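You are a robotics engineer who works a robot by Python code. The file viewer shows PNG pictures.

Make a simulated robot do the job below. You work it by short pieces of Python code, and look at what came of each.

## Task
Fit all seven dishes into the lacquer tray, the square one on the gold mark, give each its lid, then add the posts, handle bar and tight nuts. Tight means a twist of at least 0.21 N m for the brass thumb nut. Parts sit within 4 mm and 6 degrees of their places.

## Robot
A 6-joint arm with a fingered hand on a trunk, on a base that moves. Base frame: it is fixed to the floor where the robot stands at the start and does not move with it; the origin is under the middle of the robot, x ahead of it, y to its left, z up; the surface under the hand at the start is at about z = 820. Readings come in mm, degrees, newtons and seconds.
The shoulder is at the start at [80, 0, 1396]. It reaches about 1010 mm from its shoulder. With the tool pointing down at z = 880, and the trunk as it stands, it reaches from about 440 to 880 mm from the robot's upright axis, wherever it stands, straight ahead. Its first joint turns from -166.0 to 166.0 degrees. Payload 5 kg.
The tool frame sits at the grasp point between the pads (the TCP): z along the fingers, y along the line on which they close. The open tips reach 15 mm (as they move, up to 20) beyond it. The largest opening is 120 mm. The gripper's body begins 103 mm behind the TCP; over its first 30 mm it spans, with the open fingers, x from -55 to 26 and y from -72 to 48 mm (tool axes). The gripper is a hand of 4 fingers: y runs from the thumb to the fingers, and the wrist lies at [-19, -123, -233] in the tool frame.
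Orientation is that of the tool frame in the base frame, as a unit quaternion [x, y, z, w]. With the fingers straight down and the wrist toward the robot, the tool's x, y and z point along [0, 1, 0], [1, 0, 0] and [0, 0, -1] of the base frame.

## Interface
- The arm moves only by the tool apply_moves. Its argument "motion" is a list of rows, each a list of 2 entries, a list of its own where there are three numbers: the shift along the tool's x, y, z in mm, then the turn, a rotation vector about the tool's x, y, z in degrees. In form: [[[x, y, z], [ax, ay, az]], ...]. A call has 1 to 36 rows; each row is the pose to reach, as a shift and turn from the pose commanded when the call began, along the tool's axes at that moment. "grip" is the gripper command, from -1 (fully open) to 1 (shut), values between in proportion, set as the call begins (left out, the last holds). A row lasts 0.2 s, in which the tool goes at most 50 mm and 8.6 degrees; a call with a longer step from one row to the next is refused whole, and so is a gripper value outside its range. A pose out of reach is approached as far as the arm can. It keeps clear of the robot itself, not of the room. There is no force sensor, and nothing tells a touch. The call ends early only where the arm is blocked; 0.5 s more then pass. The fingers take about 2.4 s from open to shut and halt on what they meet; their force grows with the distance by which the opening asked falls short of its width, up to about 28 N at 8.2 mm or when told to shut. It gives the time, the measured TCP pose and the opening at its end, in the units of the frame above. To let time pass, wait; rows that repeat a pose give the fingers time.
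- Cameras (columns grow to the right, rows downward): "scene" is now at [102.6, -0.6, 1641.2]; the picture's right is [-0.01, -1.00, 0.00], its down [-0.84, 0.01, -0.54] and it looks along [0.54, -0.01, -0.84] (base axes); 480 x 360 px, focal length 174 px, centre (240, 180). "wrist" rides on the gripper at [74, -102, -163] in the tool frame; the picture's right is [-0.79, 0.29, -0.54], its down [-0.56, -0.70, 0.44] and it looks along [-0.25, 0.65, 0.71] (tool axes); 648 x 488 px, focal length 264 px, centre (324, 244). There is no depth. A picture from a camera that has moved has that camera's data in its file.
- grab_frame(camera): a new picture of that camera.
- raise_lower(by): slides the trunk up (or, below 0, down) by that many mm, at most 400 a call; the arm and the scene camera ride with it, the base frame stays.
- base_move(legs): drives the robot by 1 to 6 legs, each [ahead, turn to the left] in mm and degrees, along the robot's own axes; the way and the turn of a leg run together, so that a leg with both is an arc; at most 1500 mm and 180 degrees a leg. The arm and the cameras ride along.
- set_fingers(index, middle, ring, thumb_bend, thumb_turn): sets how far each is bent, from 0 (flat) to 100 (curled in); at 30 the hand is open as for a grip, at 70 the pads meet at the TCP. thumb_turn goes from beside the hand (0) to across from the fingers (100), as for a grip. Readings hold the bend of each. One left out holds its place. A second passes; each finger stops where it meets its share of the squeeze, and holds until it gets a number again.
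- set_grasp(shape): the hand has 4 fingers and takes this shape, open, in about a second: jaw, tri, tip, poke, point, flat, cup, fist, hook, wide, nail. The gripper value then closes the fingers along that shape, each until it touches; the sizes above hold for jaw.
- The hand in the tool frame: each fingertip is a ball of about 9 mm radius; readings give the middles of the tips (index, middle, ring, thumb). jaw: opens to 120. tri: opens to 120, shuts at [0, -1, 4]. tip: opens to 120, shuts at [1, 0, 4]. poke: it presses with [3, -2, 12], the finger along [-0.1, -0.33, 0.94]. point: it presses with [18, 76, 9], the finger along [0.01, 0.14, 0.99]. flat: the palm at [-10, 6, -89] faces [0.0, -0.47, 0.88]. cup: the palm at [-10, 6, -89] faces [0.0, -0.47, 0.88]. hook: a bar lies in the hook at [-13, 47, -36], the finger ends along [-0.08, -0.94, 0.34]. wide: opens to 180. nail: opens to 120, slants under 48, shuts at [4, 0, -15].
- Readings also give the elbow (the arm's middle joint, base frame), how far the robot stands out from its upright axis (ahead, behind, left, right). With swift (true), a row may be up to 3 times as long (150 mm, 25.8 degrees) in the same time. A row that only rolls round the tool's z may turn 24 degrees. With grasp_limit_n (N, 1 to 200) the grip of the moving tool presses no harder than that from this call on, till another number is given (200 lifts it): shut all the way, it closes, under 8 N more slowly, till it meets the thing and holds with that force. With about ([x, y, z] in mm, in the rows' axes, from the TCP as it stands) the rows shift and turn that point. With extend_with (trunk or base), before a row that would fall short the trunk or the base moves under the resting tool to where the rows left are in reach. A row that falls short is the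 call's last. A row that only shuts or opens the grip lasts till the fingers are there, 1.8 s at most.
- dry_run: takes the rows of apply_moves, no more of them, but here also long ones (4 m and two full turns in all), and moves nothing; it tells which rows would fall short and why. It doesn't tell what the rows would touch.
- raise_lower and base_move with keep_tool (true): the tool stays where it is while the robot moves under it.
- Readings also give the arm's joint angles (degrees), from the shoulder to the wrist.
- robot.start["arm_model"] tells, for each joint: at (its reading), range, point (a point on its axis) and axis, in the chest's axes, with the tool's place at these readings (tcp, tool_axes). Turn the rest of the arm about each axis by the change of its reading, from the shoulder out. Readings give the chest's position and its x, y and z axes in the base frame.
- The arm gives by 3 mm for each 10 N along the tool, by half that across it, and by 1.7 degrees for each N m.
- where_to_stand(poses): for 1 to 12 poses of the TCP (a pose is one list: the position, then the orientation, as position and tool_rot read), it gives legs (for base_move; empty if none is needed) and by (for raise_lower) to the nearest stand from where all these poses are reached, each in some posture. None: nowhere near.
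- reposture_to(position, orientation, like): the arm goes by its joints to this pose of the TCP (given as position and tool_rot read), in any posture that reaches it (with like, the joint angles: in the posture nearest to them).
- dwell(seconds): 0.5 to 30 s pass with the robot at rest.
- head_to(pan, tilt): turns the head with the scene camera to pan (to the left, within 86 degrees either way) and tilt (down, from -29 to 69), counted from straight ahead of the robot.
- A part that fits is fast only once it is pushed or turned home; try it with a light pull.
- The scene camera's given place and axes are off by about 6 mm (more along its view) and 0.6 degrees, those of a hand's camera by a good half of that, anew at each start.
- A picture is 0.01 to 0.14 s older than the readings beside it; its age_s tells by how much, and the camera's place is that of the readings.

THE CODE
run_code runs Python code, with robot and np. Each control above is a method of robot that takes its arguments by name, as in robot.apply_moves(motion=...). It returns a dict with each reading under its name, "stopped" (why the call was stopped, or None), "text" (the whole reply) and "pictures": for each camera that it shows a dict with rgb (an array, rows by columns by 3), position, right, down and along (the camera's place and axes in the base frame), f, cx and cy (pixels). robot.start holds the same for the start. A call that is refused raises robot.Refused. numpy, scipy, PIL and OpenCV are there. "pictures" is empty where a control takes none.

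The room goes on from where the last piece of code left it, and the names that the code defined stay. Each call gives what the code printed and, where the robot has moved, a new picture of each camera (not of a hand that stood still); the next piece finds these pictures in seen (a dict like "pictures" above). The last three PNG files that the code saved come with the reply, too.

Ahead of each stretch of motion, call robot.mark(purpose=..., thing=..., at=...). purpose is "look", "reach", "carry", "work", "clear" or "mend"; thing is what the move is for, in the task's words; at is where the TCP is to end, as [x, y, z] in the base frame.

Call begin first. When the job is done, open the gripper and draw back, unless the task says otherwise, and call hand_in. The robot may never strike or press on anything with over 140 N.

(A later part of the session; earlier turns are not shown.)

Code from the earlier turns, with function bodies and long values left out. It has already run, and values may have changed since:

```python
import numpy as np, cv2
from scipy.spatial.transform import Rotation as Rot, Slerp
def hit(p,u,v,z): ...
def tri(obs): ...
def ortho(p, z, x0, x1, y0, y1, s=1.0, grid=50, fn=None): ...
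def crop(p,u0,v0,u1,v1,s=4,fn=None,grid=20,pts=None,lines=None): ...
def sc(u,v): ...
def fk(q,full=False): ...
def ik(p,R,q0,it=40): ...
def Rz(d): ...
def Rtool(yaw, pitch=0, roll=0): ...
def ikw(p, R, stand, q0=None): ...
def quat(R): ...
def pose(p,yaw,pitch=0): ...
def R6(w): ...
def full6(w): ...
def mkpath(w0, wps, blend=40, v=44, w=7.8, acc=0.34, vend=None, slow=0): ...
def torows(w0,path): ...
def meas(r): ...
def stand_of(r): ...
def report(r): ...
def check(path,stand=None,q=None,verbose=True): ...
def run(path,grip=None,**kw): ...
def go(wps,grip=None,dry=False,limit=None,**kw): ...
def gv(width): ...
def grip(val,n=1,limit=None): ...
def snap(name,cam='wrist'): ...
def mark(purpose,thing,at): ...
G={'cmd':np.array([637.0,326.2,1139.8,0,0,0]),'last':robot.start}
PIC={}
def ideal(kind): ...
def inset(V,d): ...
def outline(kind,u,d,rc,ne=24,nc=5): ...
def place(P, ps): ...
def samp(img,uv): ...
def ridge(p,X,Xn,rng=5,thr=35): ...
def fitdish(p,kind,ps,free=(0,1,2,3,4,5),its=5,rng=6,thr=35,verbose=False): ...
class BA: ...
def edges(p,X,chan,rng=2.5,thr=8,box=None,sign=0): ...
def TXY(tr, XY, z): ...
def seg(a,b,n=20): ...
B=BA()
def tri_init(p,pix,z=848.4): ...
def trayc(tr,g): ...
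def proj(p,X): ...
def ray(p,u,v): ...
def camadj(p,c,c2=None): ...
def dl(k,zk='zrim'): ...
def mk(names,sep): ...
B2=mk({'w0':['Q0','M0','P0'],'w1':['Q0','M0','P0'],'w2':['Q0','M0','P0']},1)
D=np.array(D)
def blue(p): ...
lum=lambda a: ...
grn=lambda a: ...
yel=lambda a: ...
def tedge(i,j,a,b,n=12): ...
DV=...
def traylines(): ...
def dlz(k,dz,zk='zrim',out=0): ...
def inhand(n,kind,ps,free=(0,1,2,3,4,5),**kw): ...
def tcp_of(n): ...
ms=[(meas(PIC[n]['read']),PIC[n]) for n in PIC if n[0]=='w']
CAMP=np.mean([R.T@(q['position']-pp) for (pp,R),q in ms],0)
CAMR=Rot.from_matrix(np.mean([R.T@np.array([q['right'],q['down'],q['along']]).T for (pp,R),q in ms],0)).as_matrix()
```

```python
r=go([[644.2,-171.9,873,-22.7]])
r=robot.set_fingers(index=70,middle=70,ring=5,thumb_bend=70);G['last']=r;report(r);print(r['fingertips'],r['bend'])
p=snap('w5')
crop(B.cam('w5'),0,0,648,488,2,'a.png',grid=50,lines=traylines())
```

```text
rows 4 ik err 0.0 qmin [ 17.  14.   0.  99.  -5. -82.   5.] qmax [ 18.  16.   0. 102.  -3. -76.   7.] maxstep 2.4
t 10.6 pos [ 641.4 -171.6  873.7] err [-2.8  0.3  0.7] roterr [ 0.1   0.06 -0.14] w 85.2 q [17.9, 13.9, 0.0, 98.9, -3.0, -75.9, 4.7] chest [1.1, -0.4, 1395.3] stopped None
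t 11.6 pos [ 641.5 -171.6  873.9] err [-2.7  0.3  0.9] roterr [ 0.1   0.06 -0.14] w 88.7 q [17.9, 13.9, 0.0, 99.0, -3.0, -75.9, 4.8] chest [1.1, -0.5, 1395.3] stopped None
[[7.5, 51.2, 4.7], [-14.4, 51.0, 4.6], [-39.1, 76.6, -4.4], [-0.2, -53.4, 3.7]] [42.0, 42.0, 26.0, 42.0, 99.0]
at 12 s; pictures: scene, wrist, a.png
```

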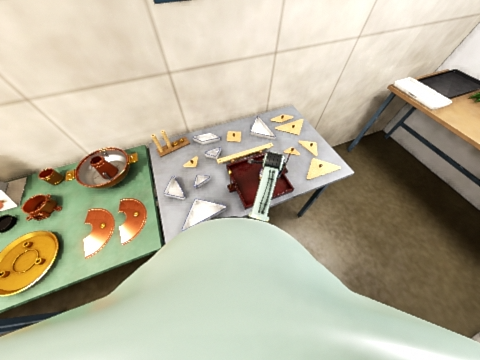

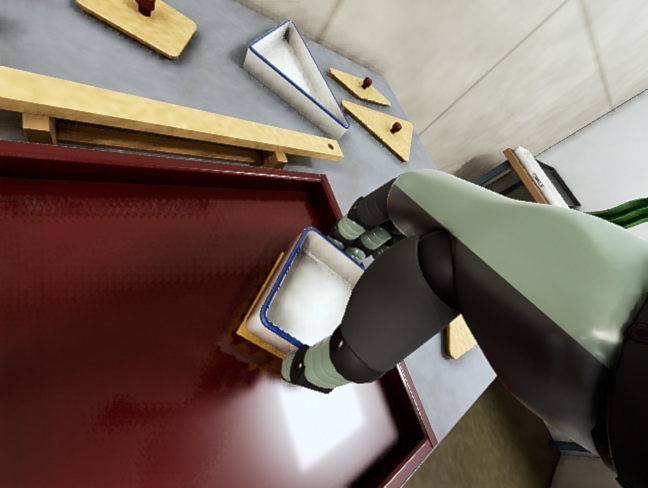

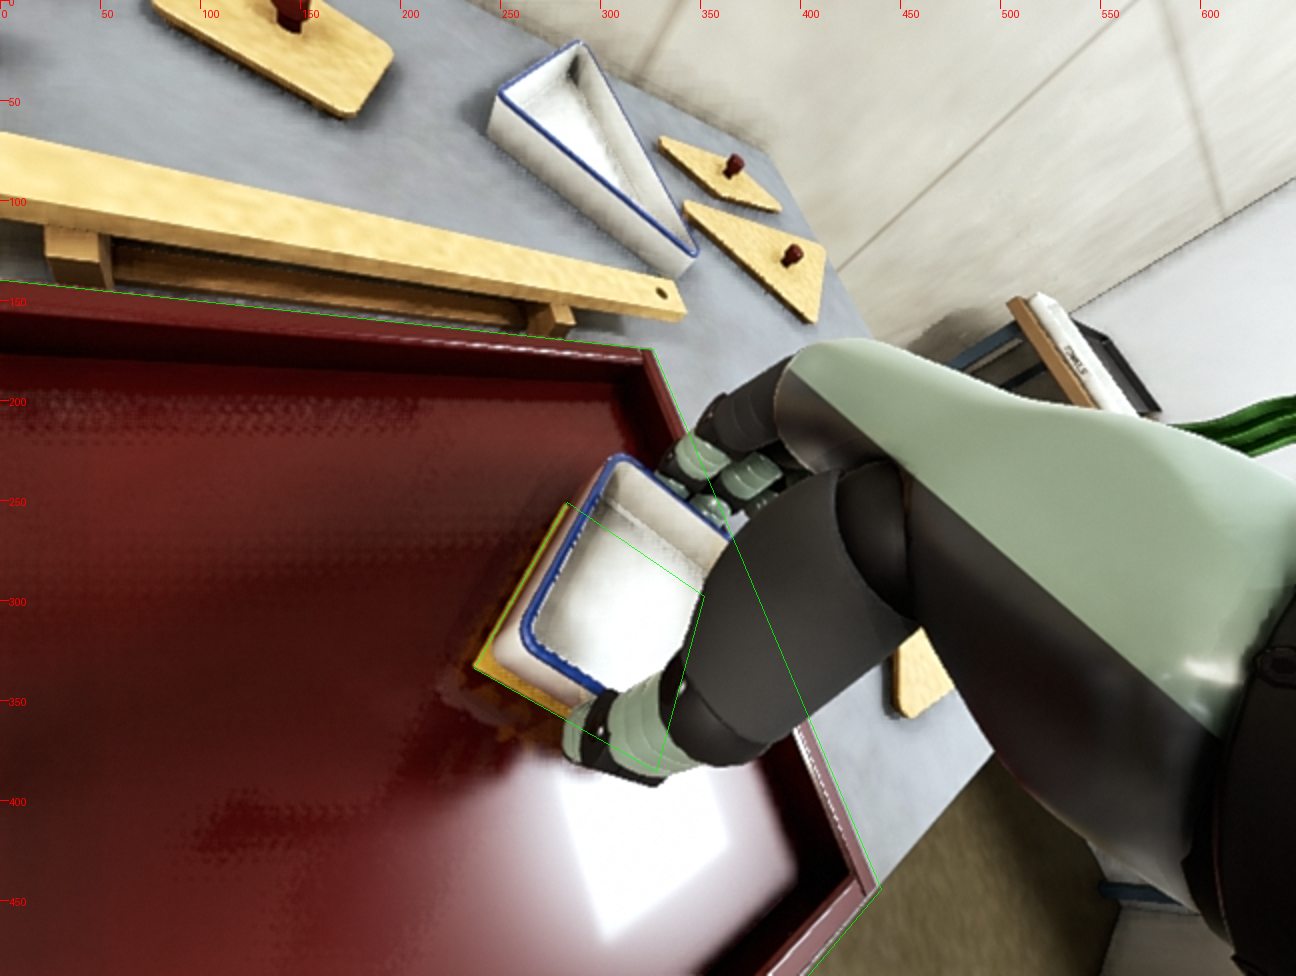

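```python
rr=robot.grab_frame(camera='wrist');print(rr['text'])
def addtray(n,spec,rng=2.5):
    for i,j,a,b in spec:
        B.addedge('e%d%d_%g'%(i,j,a),n,['tray','tg'],tedge(i,j,a,b,max(5,int((b-a)*(30 if i<4 else 12)))),grn,rng=rng if i<4 else 1.8,sd=1)
for it in range(2):
    addtray('w5',[(0,1,.5,.75),(0,1,.15,.3),(1,2,.03,.2),(1,2,.8,.97),(2,3,.03,.12),(4,5,.1,.9),(5,6,.08,.45)])
    B.adddish('w5','L2','L',rng=2.5,thr=25,sd=1.5)
    B.solve()
B.show('cal_wrist','sh','zrim','tray','tg','n_w5','n_w4');B.rms('w5')
sh=B.V['sh'];print(tcp_of('w5')[0],tcp_of('w4')[0],tcp_of('w2')[0])
for z in(880,882,884):
    inhand('w5','Q',[639,-176,z,-24],free=(0,1,3,4,5))
print(TXY(B.V['tray'],[B.V['tg'][3],0],832))
```

```text
taken
cal_wrist [-0.54, 1.05, -1.18, -0.2, 0.17, -0.32, -0.0, -0.0] +- [1.52, 1.44, 1.72, 0.13, 0.15, 0.15, 0.0, 0.0]
sh [63.94, 1.52, 7.94] +- [1.22, 0.7, 0.25]
zrim [851.57] +- [2.7]
tray [617.1, -114.08, 21.55] +- [1.33, 1.49, 0.21]
tg [139.1, 854.84, 832.24, 66.48, 60.48] +- [0.74, 2.5, 2.83, 0.98, 0.59]
n_w5 [0.39, 0.26, -0.41, 0.01, 0.1, 0.02] +- [0.58, 0.57, 0.52, 0.1, 0.11, 0.11]
n_w4 [-0.51, -0.26, 0.28, 0.03, -0.12, 0.02] +- [0.59, 0.55, 0.53, 0.11, 0.11, 0.1]
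{'w5:e01_0.5': (7, 1.39), 'w5:e01_0.15': (4, 0.67), 'w5:e12_0.03': (5, 0.18), 'w5:e12_0.8': (5, 0.18), 'w5:e23_0.03': (5, 0.84), 'w5:e45_0.1': (9, 0.07), 'w5:e56_0.08': (5, 0.17), 'w5:L2': (50, 0.13)}
[ 643.12378282 -171.11937064  872.61210733] [ 648.95394265 -164.63897102  914.53178547] [690.40270119 394.35972794 843.03334033]
Q [ 640.1 -176.1  880.   -24.2    1.7   -1.4] n 61 rms 0.16 sd [0.08 0.1  0.14 0.32 0.19]
Q [ 6.392e+02 -1.753e+02  8.820e+02 -2.440e+01  1.800e+00 -3.000e-01] n 60 rms 0.16 sd [0.09 0.11 0.14 0.33 0.19]
Q [ 6.383e+02 -1.744e+02  8.840e+02 -2.470e+01  2.000e+00  7.000e-01] n 60 rms 0.17 sd [0.09 0.1  0.14 0.33 0.18]
[[ 641.51796485 -175.91539539  832.        ]]
at 12 s; pictures: none, as the robot has not moved
```

```python
d=robot.dry_run(motion=[[[0,0,10],[0,0,0]]]);print(d.keys(),d['text']);print(rr.keys())
r=go([[646.0,-172.2,862,-22.0]]);print(r['fingertips'],r['bend'])
if r['bend'][2]<16:
    r=go([[646.0,-172.2,851.0,-22.0]],vend=5,slow=20);print(r['fingertips'],r['bend'])
p=snap('w6')
crop(B.cam('w6'),150,130,470,488,3,'a.png',grid=50,lines=traylines())
```

```text
dict_keys(['stopped', 'text', 'every row is in reach', 'fingertips at the last pose, as now bent (base frame)', 'pictures']) every row is in reach
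fingertips at the last pose, as now bent (base frame): [[693.0, -184.0, 858.0], [685.0, -205.0, 858.0], [699.0, -238.0, 868.0], [594.0, -152.0, 859.0]]
dict_keys(['stopped', 'text', 'taken', 'pictures'])
rows 2 ik err 0.0 qmin [ 18.  14.   0.  97.  -3. -75.   4.] qmax [ 18.  14.   0.  98.  -3. -74.   4.] maxstep 0.8
t 12.3 pos [ 644.1 -173.1  860.2] err [-1.9 -0.9 -1.8] roterr [0.19 0.13 0.14] w 88.7 q [18.2, 13.8, 0.0, 97.2, -2.2, -74.1, 3.6] chest [1.2, -0.6, 1395.3] stopped None
[[7.5, 51.2, 4.7], [-14.4, 51.0, 4.6], [-38.9, 78.9, -4.5], [-0.2, -53.4, 3.7]] [42.0, 42.0, 25.0, 42.0, 99.0]
at 12 s; pictures: scene, wrist, a.png
```

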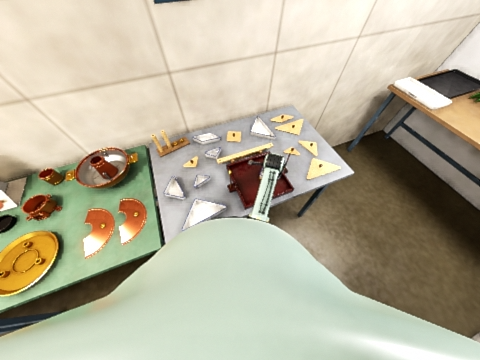

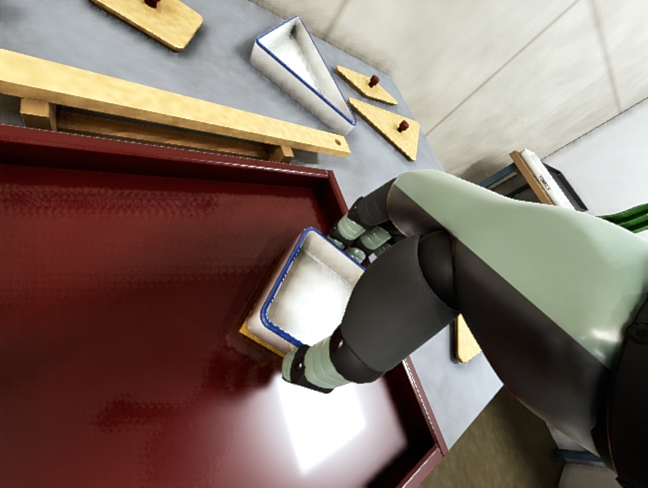

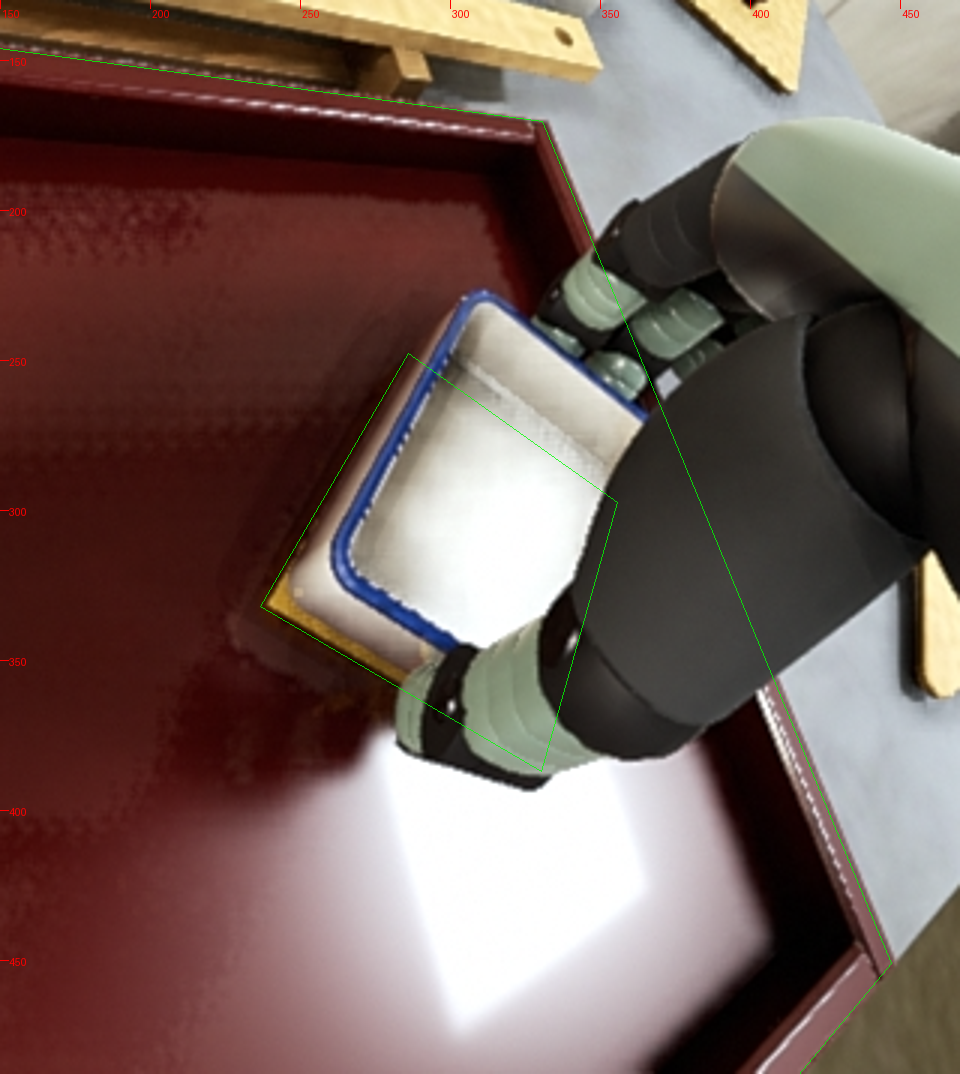

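```python
r=robot.set_fingers(ring=5);G['last']=r;report(r);print(r['fingertips'],r['bend'])
if r['bend'][2]<16:
    r=go([[646.0,-172.0,851.5,-22.0]],vend=5,slow=20);print(r['fingertips'],r['bend'])
p=snap('w7')
crop(B.cam('w7'),150,130,470,488,3,'a.png',grid=50,lines=traylines())
```

```text
t 13.2 pos [ 644.  -173.   860.5] err [-2.  -0.8 -1.5] roterr [ 0.16 -0.03  0.14] w 88.6 q [18.2, 13.8, 0.0, 97.2, -2.2, -74.1, 3.6] chest [1.1, -0.5, 1395.3] stopped None
[[7.5, 51.2, 4.7], [-14.4, 51.0, 4.6], [-40.1, 97.9, -14.8], [0.0, -52.6, 4.6]] [42.0, 42.0, 13.0, 43.0, 99.0]
rows 3 ik err 0.0 qmin [ 18.  14.   0.  96.  -3. -74.   4.] qmax [ 18.  14.   0.  97.  -3. -72.   4.] maxstep 0.6
t 14.0 pos [ 646.  -172.8  855.7] err [ 0.  -0.8  4.2] roterr [-0.03 -0.16  0.08] w 88.6 q [18.2, 13.7, 0.0, 96.0, -2.3, -72.7, 3.7] chest [-0.2, 0.4, 1394.9] stopped None
[[7.5, 51.2, 4.7], [-14.4, 51.0, 4.6], [-39.7, 99.1, -15.5], [0.0, -52.6, 4.6]] [42.0, 42.0, 13.0, 48.0, 98.0]
at 14 s; pictures: scene, wrist, a.png
```

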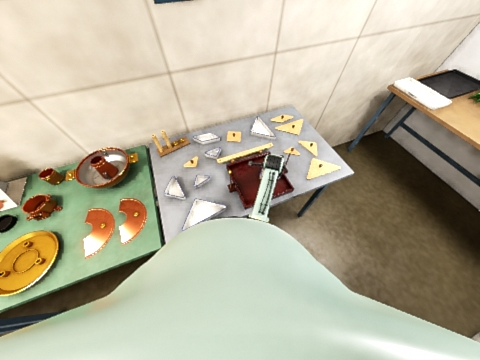

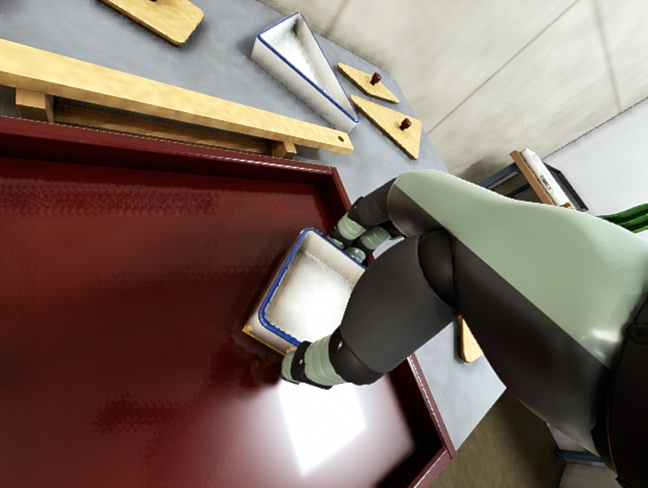

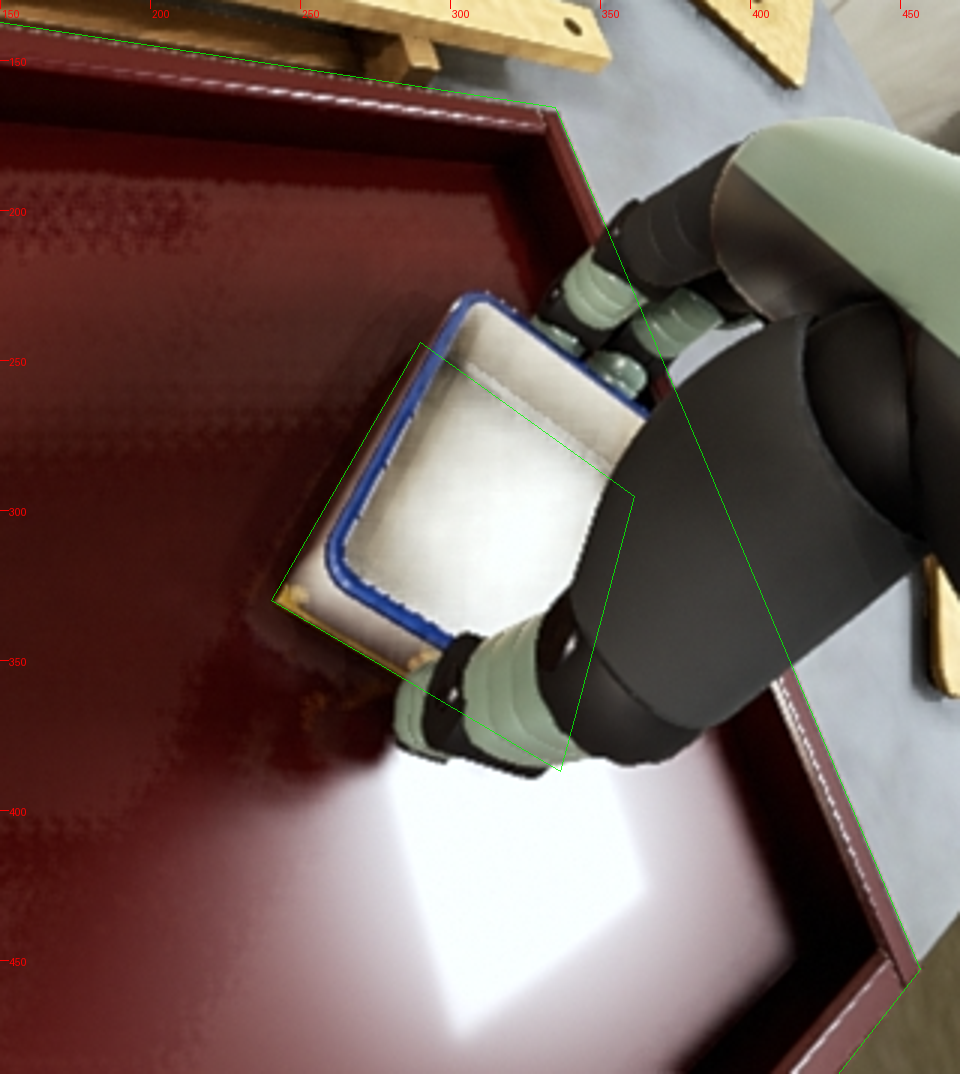

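```python
B.var('Q1',[641,-176,-23.5]);B.var('ztr',862)
for it in range(3):
    for n in('w6','w7'):
        addtray(n,[(0,1,.5,.75),(1,2,.03,.2),(1,2,.8,.97),(2,3,.03,.08)])
        B.adddish(n,'L2','L',rng=2.5,thr=25,sd=1.5)
    B.adddish('w7','Q1','Q','ztr',rng=4,thr=25,sd=1.5)
    B.solve()
def intray(v):
    tr=B.V['tray'];d=Rz(-tr[2])@np.array([v[0]-tr[0],v[1]-tr[1],0]);return np.array([-d[1],d[0],v[2]-tr[2]])
B.show('cal_wrist','sh','zrim','ztr','Q1','tray','tg','n_w6','n_w7');B.rms('w7');print(intray(B.V['Q1']),tcp_of('w7')[0],tcp_of('w6')[0])
sh=B.V['sh']
for z in(862,864,866): inhand('w7','Q',[641,-176,z,-24],free=(0,1,3,4,5))
crop(B.cam('w7'),225,215,375,375,6,'a.png',lines=traylines()[1:]+[dlz('Q1',-29,'ztr')])
```

```text
cal_wrist [-0.77, 1.29, -1.51, -0.2, 0.19, -0.33, -0.0, -0.0] +- [1.51, 1.42, 1.71, 0.13, 0.14, 0.14, 0.0, 0.0]
sh [64.43, 1.72, 7.99] +- [1.18, 0.68, 0.25]
zrim [850.89] +- [2.63]
ztr [863.28] +- [2.63]
Q1 [642.26, -177.13, -23.0] +- [1.53, 1.54, 0.53]
tray [616.77, -113.69, 21.53] +- [1.3, 1.41, 0.2]
tg [138.68, 855.91, 833.25, 66.43, 60.31] +- [0.7, 2.44, 2.77, 0.96, 0.58]
n_w6 [-0.44, 0.25, 0.07, -0.04, -0.09, -0.01] +- [0.57, 0.54, 0.67, 0.1, 0.11, 0.1]
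n_w7 [0.04, 0.5, -0.21, 0.14, 0.04, -0.07] +- [0.56, 0.54, 0.67, 0.1, 0.11, 0.1]
{'w7:e01_0.5': (7, 1.13), 'w7:e12_0.03': (5, 0.69), 'w7:e12_0.8': (5, 0.08), 'w7:L2': (47, 0.21), 'w7:Q1': (61, 0.17)}
[ 68.36197012   0.4370295  -44.53041603] [ 645.52229206 -173.05337953  854.8713889 ] [ 644.97504269 -172.31696905  862.61589224]
Q [ 6.430e+02 -1.779e+02  8.620e+02 -2.300e+01 -1.200e+00 -3.000e-01] n 61 rms 0.21 sd [0.09 0.1  0.14 0.34 0.18]
Q [ 6.420e+02 -1.771e+02  8.640e+02 -2.320e+01 -1.100e+00  8.000e-01] n 61 rms 0.18 sd [0.09 0.09 0.14 0.33 0.17]
Q [ 6.411e+02 -1.762e+02  8.660e+02 -2.340e+01 -8.000e-01  1.800e+00] n 60 rms 0.17 sd [0.1  0.1  0.14 0.35 0.17]
at 14 s; pictures: a.png
```

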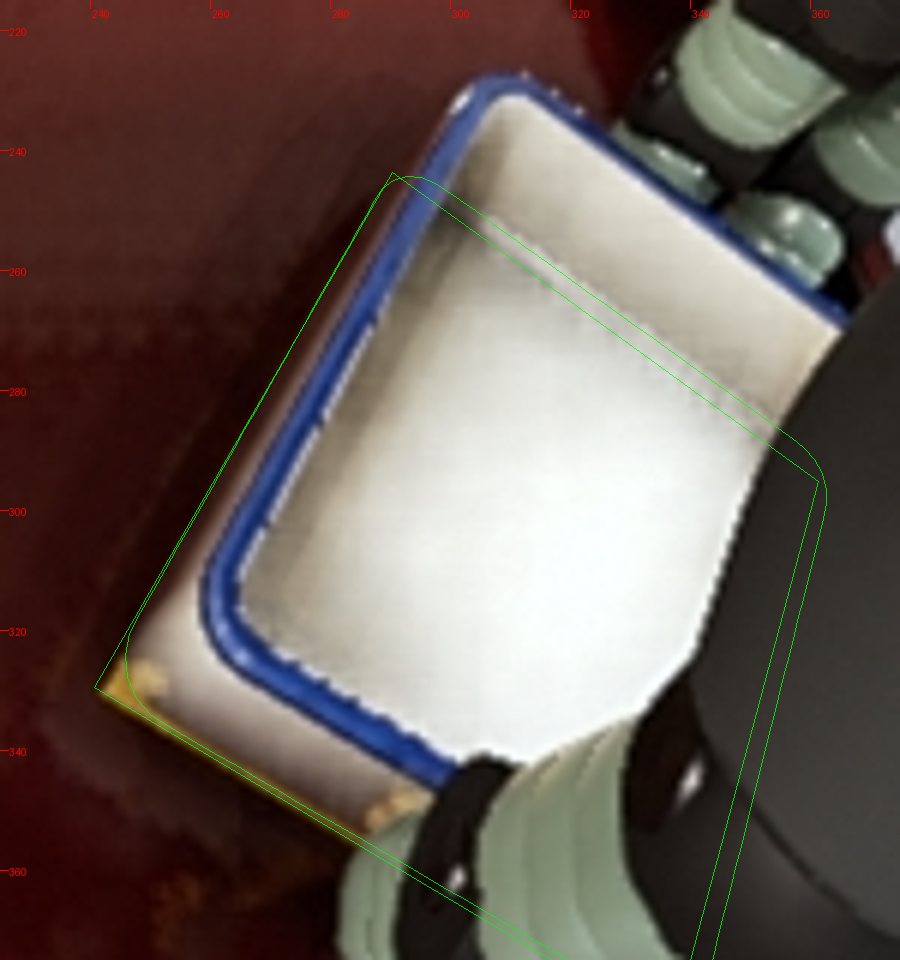

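```python
r=go([[645.3,-170.5,854.3,-22.3]])
mark('clear','square dish',[645,-170,935])
c=G['cmd'].copy()
path=np.r_[[c]*3,mkpath(c,[[c[0]-2,c[1]+4,935,c[3]]])]
r=run(path,gv(104),grasp_limit_n=200)
p=snap('w8')
r=robot.set_grasp(shape='tri');G['last']=r;print(r['fingertips'],r['bend'],r['time_s'])
B.blocks.pop('w7:Q1')
for it in range(3):
    addtray('w8',[(0,1,.5,.75),(0,1,.15,.3),(1,2,.03,.2),(1,2,.8,.97),(2,3,.03,.2)])
    B.adddish('w8','L2','L',rng=2.5,thr=25,sd=1.5)
    B.adddish('w8','Q1','Q','ztr',rng=4,thr=25,sd=1.5)
    B.solve()
B.show('cal_wrist','sh','zrim','ztr','Q1','tray','tg');print(intray(B.V['Q1']))
crop(B.cam('w8'),0,60,520,488,2.5,'a.png',lines=traylines()+[dl('Q1','ztr')])
```

```text
rows 1 ik err 0.0 qmin [ 18.  14.   0.  96.  -3. -73.   4.] qmax [ 18.  14.   0.  96.  -3. -73.   4.] maxstep 0
t 14.7 pos [ 645.1 -170.5  855.8] err [-0.2  0.   1.5] roterr [-0.16  0.03 -0.03] w 88.6 q [17.8, 13.5, 0.0, 96.4, -3.0, -72.9, 4.5] chest [0.3, 0.1, 1394.8] stopped None
t 17.7 pos [ 642.8 -164.7  933.2] err [-0.5  1.8 -1.8] roterr [ 0.    0.   -0.03] w 103.0 q [17.3, 16.6, 0.0, 105.7, -3.1, -85.4, 4.4] chest [-0.0, -1.2, 1396.0] stopped None
[[11.3, 67.4, 3.5], [-10.8, 69.1, 5.2], [-33.5, -8.2, -61.9], [-0.6, -68.7, 1.9]] [30.0, 30.0, 93.0, 34.0, 98.0] 18.6
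cal_wrist [-0.86, 1.26, -1.59, -0.22, 0.18, -0.32, -0.0, -0.0] +- [1.51, 1.41, 1.71, 0.13, 0.14, 0.14, 0.0, 0.0]
sh [64.64, 1.8, 8.03] +- [1.13, 0.65, 0.24]
zrim [850.42] +- [2.59]
ztr [864.3] +- [2.74]
Q1 [641.21, -174.99, -22.92] +- [1.44, 1.54, 0.52]
tray [616.56, -113.57, 21.52] +- [1.26, 1.38, 0.2]
tg [138.5, 856.03, 833.5, 66.22, 60.21] +- [0.66, 2.43, 2.76, 0.94, 0.57]
[ 66.18632881   0.40401349 -44.43794534]
at 19 s; pictures: scene, wrist, a.png
```

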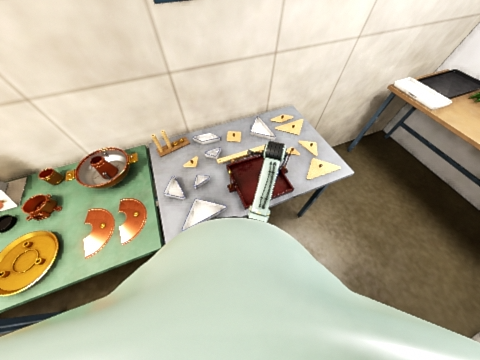

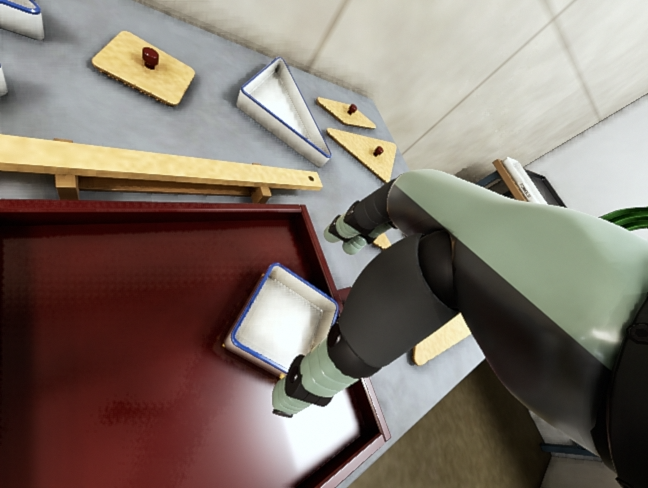

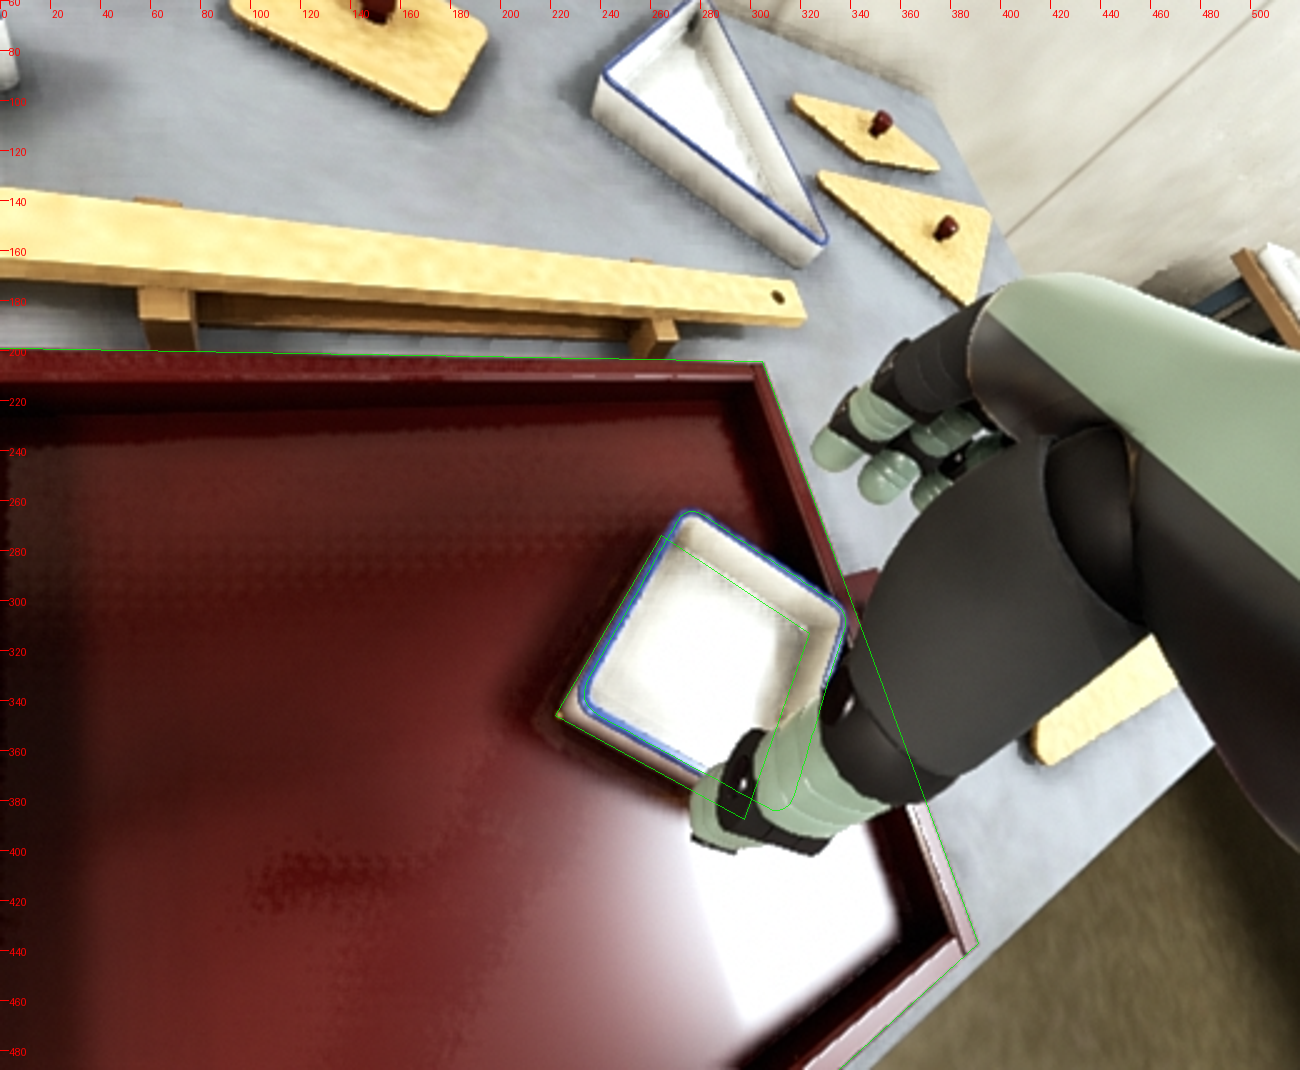

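```python
lib6=r'''
def boxd(P,lo,hi): return np.linalg.norm(np.maximum(0,np.maximum(np.array(lo)-P,P-np.array(hi))),axis=1)
def capd(P,a,b,r):
    a=np.array(a,float);b=np.array(b,float);t=np.clip((P-a)@(b-a)/((b-a)@(b-a)),0,1);return np.linalg.norm(P-a-t[:,None]*(b-a),axis=1)-r
def handd(P,w):
    return {'palm':boxd(P,[-60,-64,-155],[29,50,-50]).min(),'fing':boxd(P,[-25,0,-70],[23,max(55,w/2+26),14]).min(),
     'thumb':boxd(P,[-14,-max(62,w/2+20),-100],[25,0,14]).min(),'fore':capd(P,[-19,-50,-135],[-19,-165,-289],45).min(),
     'cam':min(capd(P,[74,-102,-163],[80,-118,-181],26).min(),capd(P,[74,-110,-175],[-19,-110,-215],18).min())}
def clear(path,w=40,skip=(),Q=None,stand=None):
    best={}
    st=stand or stand_of(G['last'])
    for i,q in enumerate(path):
        R=R6(q)
        for k,(x,y,z0,z1,r) in OBST.items():
            if k in skip: continue
            P=seg([x,y,z0],[x,y,z1],25);D=handd((P-q[:3])@R,w)
            if Q is not None:
                pts=fk(Q[i],True)[2]@Rz(st[2]).T+[st[0],st[1],st[3]]
                D['arm']=min(capd(P,pts[2],pts[4],55).min(),capd(P,pts[1],pts[2],60).min())
            a=min(D,key=D.get)
            if D[a]-r<best.get(k,(1e9,))[0]:best[k]=(round(float(D[a]-r)),a,i)
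    return {k:v for k,v in best.items() if v[0]<80}
def go(wps,grip=None,dry=False,limit=None,hw=40,skip=(),pre=0,post=0,minc=8,**kw):
    path=mkpath(G['cmd'],wps,**kw)
    if pre: path=np.r_[[G['cmd']]*pre,path]
    if post: path=np.r_[path,[path[-1]]*post]
    e,Q=check(path);c=clear(path,hw,skip,Q);print('clear',c)
    if dry:
        print(robot.dry_run(motion=torows(G['cmd'],path if len(path)<=36 else path[np.linspace(0,len(path)-1,36).astype(int)]))['text']);return path
    if e>3: raise RuntimeError('out of reach by my model')
    if c and min(v[0] for v in c.values())<minc: raise RuntimeError('too close')
    return run(path,grip,**({'grasp_limit_n':limit} if limit else {}))
def hv(a): return np.array([np.cos(np.radians(a)),np.sin(np.radians(a))])
def reach(p,yaw,cz,xy=None,pitch=0,roll=0):
    st=stand_of(G['last']);st=(st[0],st[1],st[2],cz) if xy is None else (*xy,cz)
    rad=np.degrees(np.arctan2(p[1]-st[1],p[0]-st[0]));q=[-(rad-st[2]),30,0,90,0,-80,0];p=np.array(p,float)
    rr=np.hypot(p[0]-st[0],p[1]-st[1]);p0=np.r_[np.array(st[:2])+min(rr,700)*hv(rad),p[2]]
    for t in np.linspace(0,1,16): q,e=ikw(p0+(p-p0)*t,Rtool(rad+(yaw-rad)*t,pitch*t,roll*t),st,q)
    return round(float(e),1),q.round(0).tolist()
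'''
open('lib6.py','w').write(lib6); exec(lib6)
tr=B.V['tray'];rl=TXY(tr,[[-161,0],[161,0]],0)
print(rl)
OBST={'rodL':(rl[0,0],rl[0,1],840,997,4),'rodR':(rl[1,0],rl[1,1],840,997,4),'post1':(822,462,830,970,13),'post2':(853,423,830,970,13)}
U=66.2
for nm,p,y in[('M pick',[550,302,842],121.5),('M place',[*TXY(tr,[56,76],0)[0,:2],855],-23.5),
 ('s1 pick',[603,220,842],-94.7),('s1 place',[*TXY(tr,[90,-88],0)[0,:2],855],-23.5),
 ('L2 pick',[948,-140,842],-18.6),('L2 place',[*TXY(tr,[-42,-46],0)[0,:2],855],-113.5),
 ('L1 pick',[440,235,842],74.5),('L1 place',[*TXY(tr,[-46,42],0)[0,:2],855],-23.5),
 ('s2 pick',[822,156,842],25.4),('P pick',[946,210,845],16),('P place',[*TXY(tr,[-40,128],0)[0,:2],865],21.5)]:
    print(nm,[(cz,)+reach(p,y,cz) for cz in(1246,1396,1500)])
```

```text
[[ 557.50146686   36.20936539    0.        ]
 [ 675.61023284 -263.34750634    0.        ]]
M pick [(1246, 24.9, [-21.0, 37.0, 0.0, 83.0, 43.0, -115.0, -79.0]), (1396, 0.0, [-21.0, 32.0, 0.0, 65.0, 37.0, -102.0, -94.0]), (1500, 0.0, [-21.0, 35.0, 0.0, 41.0, 36.0, -86.0, -107.0])]
M place [(1246, 0.0, [12.0, 29.0, 0.0, 100.0, -7.0, -92.0, 9.0]), (1396, 0.0, [12.0, 21.0, 0.0, 85.0, -8.0, -70.0, 12.0]), (1500, 0.0, [12.0, 21.0, 0.0, 68.0, -9.0, -53.0, 15.0])]
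s1 pick [(1246, 112.8, [-35.0, 42.0, 0.0, 75.0, -41.0, -115.0, 105.0]), (1396, 0.0, [-34.0, 37.0, 0.0, 56.0, -31.0, -115.0, 121.0]), (1500, 0.1, [-34.0, 50.0, 0.0, 12.0, -28.0, -88.0, 136.0])]
s1 place [(1246, 0.0, [28.0, 17.0, 0.0, 120.0, 3.0, -100.0, -3.0]), (1396, 0.0, [28.0, 7.0, 0.0, 105.0, 3.0, -75.0, -5.0]), (1500, 0.0, [28.0, 5.0, 0.0, 90.0, 3.0, -58.0, -6.0])]
L2 pick [(1246, 22.3, [9.0, 72.0, 0.0, 10.0, -8.0, -46.0, 13.0]), (1396, 72.1, [9.0, 66.0, 0.0, 2.0, -7.0, -31.0, 13.0]), (1500, 120.7, [9.0, 49.0, 0.0, 25.0, -4.0, -37.0, 10.0])]
L2 place [(1246, 131.5, [-5.0, 29.0, 0.0, 102.0, -52.0, -115.0, 81.0]), (1396, 26.7, [-3.0, 20.0, 0.0, 87.0, -38.0, -115.0, 101.0]), (1500, 0.0, [-3.0, 19.0, 0.0, 70.0, -34.0, -106.0, 112.0])]
L1 pick [(1246, 0.0, [-18.0, 10.0, 0.0, 128.0, 33.0, -111.0, -37.0]), (1396, 0.0, [-18.0, -1.0, 0.0, 112.0, 30.0, -89.0, -51.0]), (1500, 0.0, [-18.0, -2.0, 0.0, 96.0, 32.0, -74.0, -60.0])]
L1 place [(1246, 0.0, [3.0, 19.0, 0.0, 116.0, -12.0, -100.0, 15.0]), (1396, 0.0, [3.0, 10.0, 0.0, 101.0, -13.0, -76.0, 20.0]), (1500, 0.0, [3.0, 8.0, 0.0, 86.0, -14.0, -60.0, 24.0])]
s2 pick [(1246, 0.0, [-8.0, 45.0, 0.0, 67.0, 11.0, -76.0, -17.0]), (1396, 0.0, [-8.0, 43.0, 0.0, 45.0, 13.0, -53.0, -22.0]), (1500, 26.4, [-8.0, 56.0, 0.0, 2.0, 21.0, -23.0, -33.0])]
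P pick [(1246, 40.7, [-12.0, 66.0, 0.0, 25.0, 3.0, -54.0, -5.0]), (1396, 85.1, [-12.0, 56.0, 0.0, 25.0, 2.0, -44.0, -4.0]), (1500, 129.8, [-12.0, 50.0, 0.0, 25.0, 2.0, -37.0, -4.0])]
P place [(1246, 0.0, [10.0, 32.0, 0.0, 96.0, 18.0, -95.0, -24.0]), (1396, 0.0, [10.0, 25.0, 0.0, 81.0, 19.0, -74.0, -31.0]), (1500, 0.0, [10.0, 24.0, 0.0, 64.0, 22.0, -58.0, -38.0])]
at 19 s; pictures: none, as the robot has not moved
```

```python
def wallpt(kind,v,edge,off=0.0):
    # point on the wall's middle line at the foot of the centroid, shifted `off` along the wall (to the left, seen from outside); outward heading
    u,d,_=B.V['sh'];V,N=inset(ideal(kind)*u,d+1.2);n=N[edge];p=n*(V[edge]@n);t=np.array([n[1],-n[0]])
    w=place([p+off*t],[v[0],v[1],0,v[2]])[0]
    return w[:2],(v[2]+np.degrees(np.arctan2(n[1],n[0]))+180)%360-180
wp,a=wallpt('M',B.V['M0'],1,13);print(wp,a)
mark('reach','medium triangle dish',[*wp,845])
r=go([[700,-60,965,5],[690,200,960,70],[*wp,925,121.5],[*wp,882,121.5]],grip=gv(24),blend=[80,120,30],hw=80)
print(r['fingertips'])
p=snap('w9');ps=snap('s9','scene')
crop(B.cam('w9'),0,0,648,488,2,'a.png',grid=50,lines=[dl('M0')])
```

```text
[551.21521601 302.19014646] -58.455781245258876
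rows 22 ik err 0.0 qmin [ -21.   17.    0.   71.   -2. -111.  -90.] qmax [ 17.  34.   0. 105.  40. -86.   3.] maxstep 5.1
clear {'rodL': (67, 'palm', 7), 'rodR': (27, 'palm', 0)}
t 23.7 pos [551.4 301.8 881.5] err [ 0.2 -0.4 -0.5] roterr [0.22 0.06 0.08] w 23.6 q [-20.5, 32.4, 0.0, 71.1, 38.4, -107.4, -90.5] chest [-0.3, -0.9, 1396.0] stopped None
[[11.9, 21.2, 5.5], [-11.0, 20.9, 5.4], [-33.4, -8.1, -66.0], [-0.3, -22.2, 2.9]]
at 24 s; pictures: scene, wrist, a.png
```

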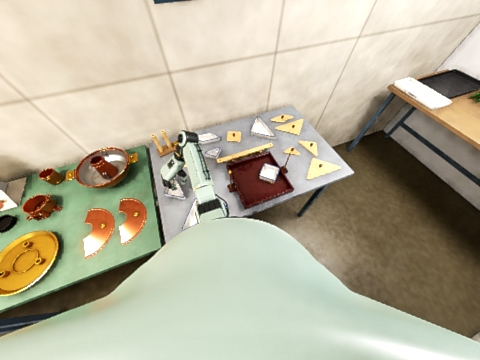

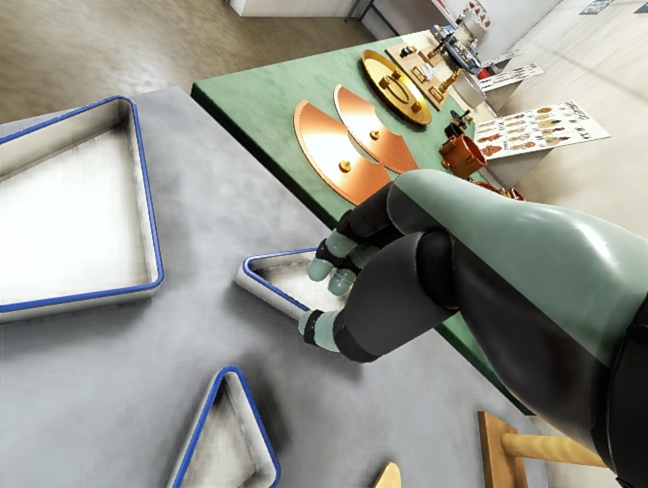

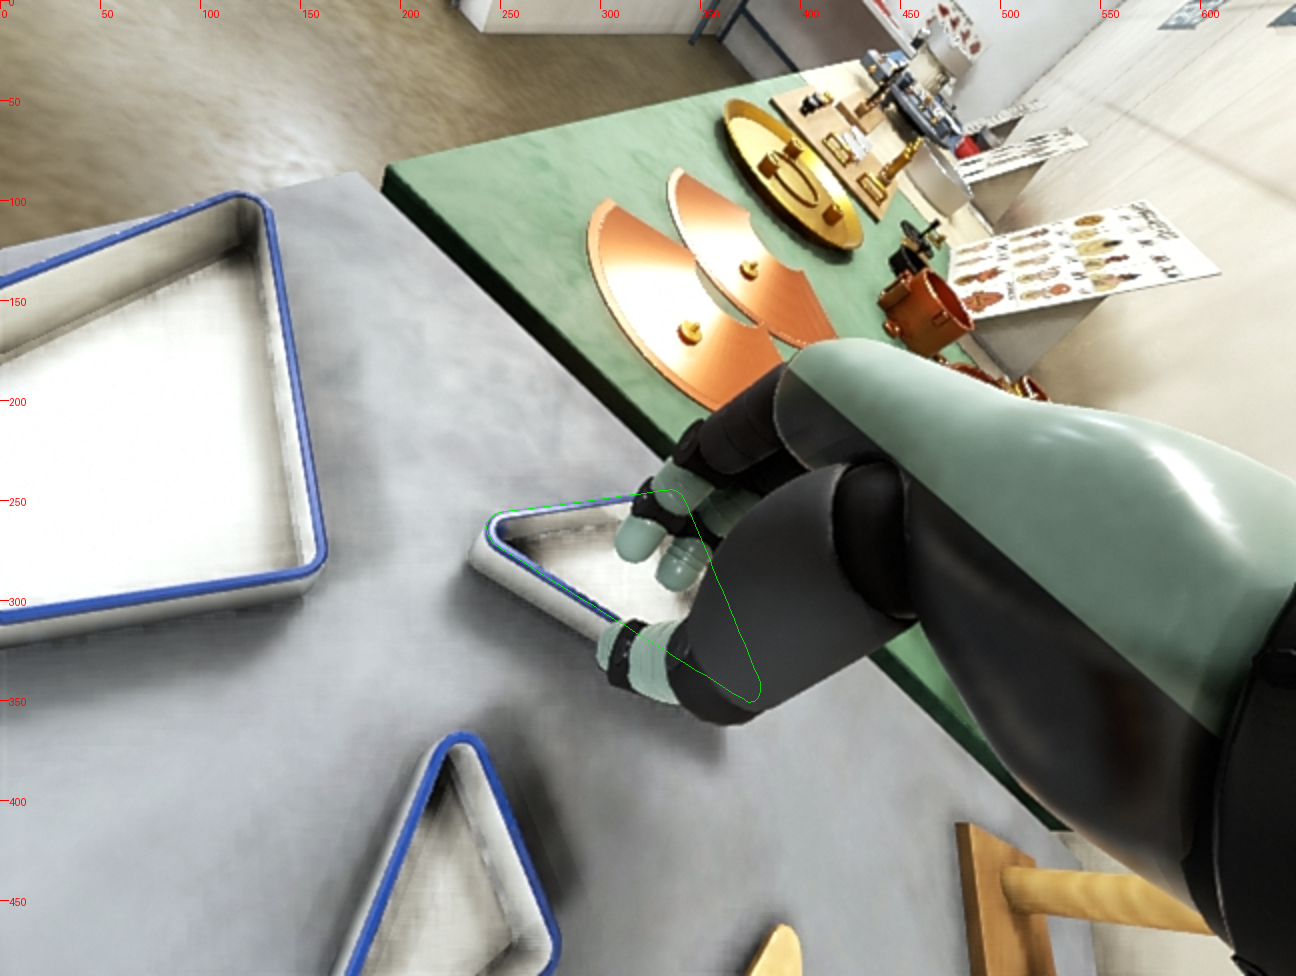

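```python
c=B.cam('w9');a=hit(c,159,281,850);b=hit(c,127,98,850);d=(b-a)[:2];ang=np.degrees(np.arctan2(d[1],d[0]));print(a,b,ang)
phi=ang+180+45 if abs(((ang+225)-29.5+180)%360-180)<30 else ang+180-45
O=outline('L',*B.V['sh'])[0];apx=O[:,0].max()
B.V['L1']=np.r_[a[:2]-apx*hv(phi),(phi+180)%360-180];print(B.V['L1'])
for it in range(4):
    for k in('M0','L1','s1'): B.adddish('w9',k,k[0],rng=8 if it<2 else 2.5,thr=25,sd=1.5)
    B.solve()
B.show('cal_wrist','sh','zrim','ztr','M0','L1','s1','P0','L2','Q1','tray','tg','n_w9');B.rms('w9');print(intray(B.V['Q1']),tcp_of('w9')[0])
crop(B.cam('w9'),0,60,420,488,2.5,'a.png',lines=[dl(k) for k in('M0','L1','s1')])
print(wallpt('M',B.V['M0'],1,13))
```

```text
[486.13659234 214.72252629 850.        ] [326.37026169 254.71330276 850.        ] 165.94715349988994
[417.25559304 173.42106783  30.9471535 ]
cal_wrist [-1.4, 0.52, -1.48, -0.17, 0.14, -0.39, -0.0, -0.0] +- [1.33, 1.16, 1.62, 0.12, 0.13, 0.12, 0.0, 0.0]
sh [65.35, 2.23, 7.91] +- [0.77, 0.45, 0.2]
zrim [850.12] +- [2.44]
ztr [863.93] +- [2.64]
M0 [548.12, 333.09, 121.66] +- [0.73, 0.61, 0.21]
L1 [415.77, 173.17, 30.24] +- [1.01, 0.91, 0.29]
s1 [600.73, 199.98, 39.44] +- [0.72, 0.66, 0.44]
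P0 [921.21, 201.17, 15.93] +- [1.83, 1.65, 0.82]
L2 [1010.12, -158.35, 116.59] +- [2.42, 1.6, 0.34]
Q1 [642.3, -174.53, -22.82] +- [0.95, 0.98, 0.51]
tray [617.49, -113.03, 21.62] +- [0.77, 0.99, 0.17]
tg [138.72, 855.7, 833.01, 66.39, 60.33] +- [0.6, 2.37, 2.67, 0.92, 0.55]
n_w9 [-0.23, -0.14, -0.01, -0.01, 0.0, -0.02] +- [0.63, 0.64, 0.61, 0.13, 0.14, 0.13]
{'w9:M0': (25, 0.2), 'w9:L1': (53, 0.1), 'w9:s1': (48, 0.18)}
[ 66.31234639   0.40304308 -44.43551491] [551.8781915  301.20479058 882.31246705]
(array([551.42725432, 302.95785673]), np.float64(-58.33730363551197))
at 24 s; pictures: a.png
```

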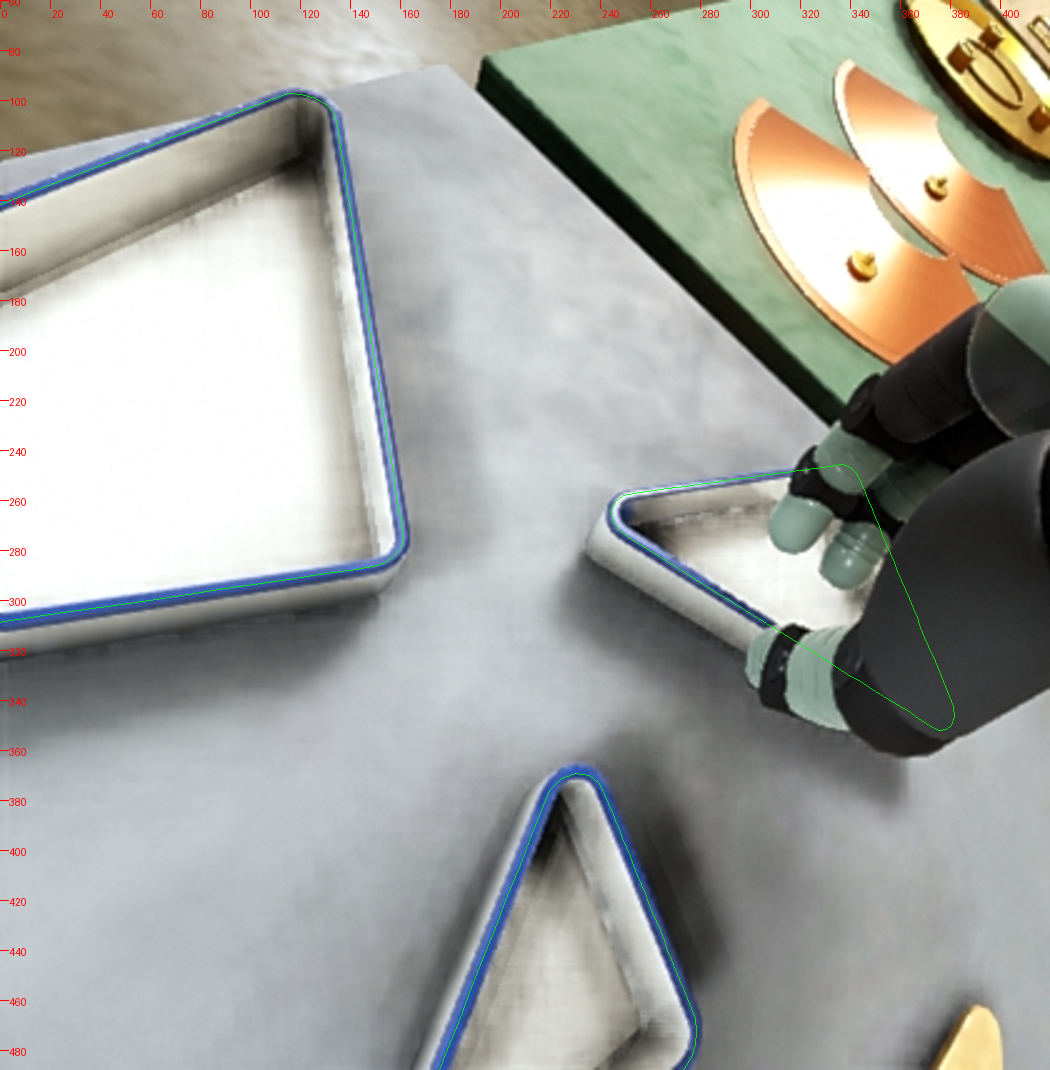

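```python
r=go([[551.2,303.3,844,121.6]],vend=12,slow=20,hw=24)
r=grip(1,n=2);print(r['fingertips'],r['bend'])
p=snap('w10')
crop(B.cam('w10'),200,170,440,400,4.5,'a.png',lines=[dl('M0')])
```

```text
rows 4 ik err 0.0 qmin [ -21.   32.    0.   65.   37. -106.  -94.] qmax [ -21.   32.    0.   70.   38. -102.  -91.] maxstep 1.9
clear {}
t 24.9 pos [550.2 303.5 842.3] err [-1.   0.2 -1.7] roterr [ 0.08  0.14 -0.02] w 23.6 q [-20.7, 31.7, 0.0, 65.8, 37.4, -102.6, -94.0] chest [-0.1, -1.0, 1396.0] stopped None
t 26.8 pos [550.2 303.6 842.4] err [-1.   0.3 -1.6] roterr [ 0.16  0.28 -0.02] w 0.2 q [-20.7, 31.7, 0.0, 65.8, 37.5, -102.6, -94.0] chest [-0.2, -0.9, 1396.0] stopped None
[[7.6, 6.4, 3.3], [-7.8, 5.4, 3.6], [-33.1, -7.7, -72.9], [0.7, -10.1, 3.4]] [71.0, 71.0, 99.0, 69.0, 100.0]
at 27 s; pictures: scene, wrist, a.png
```

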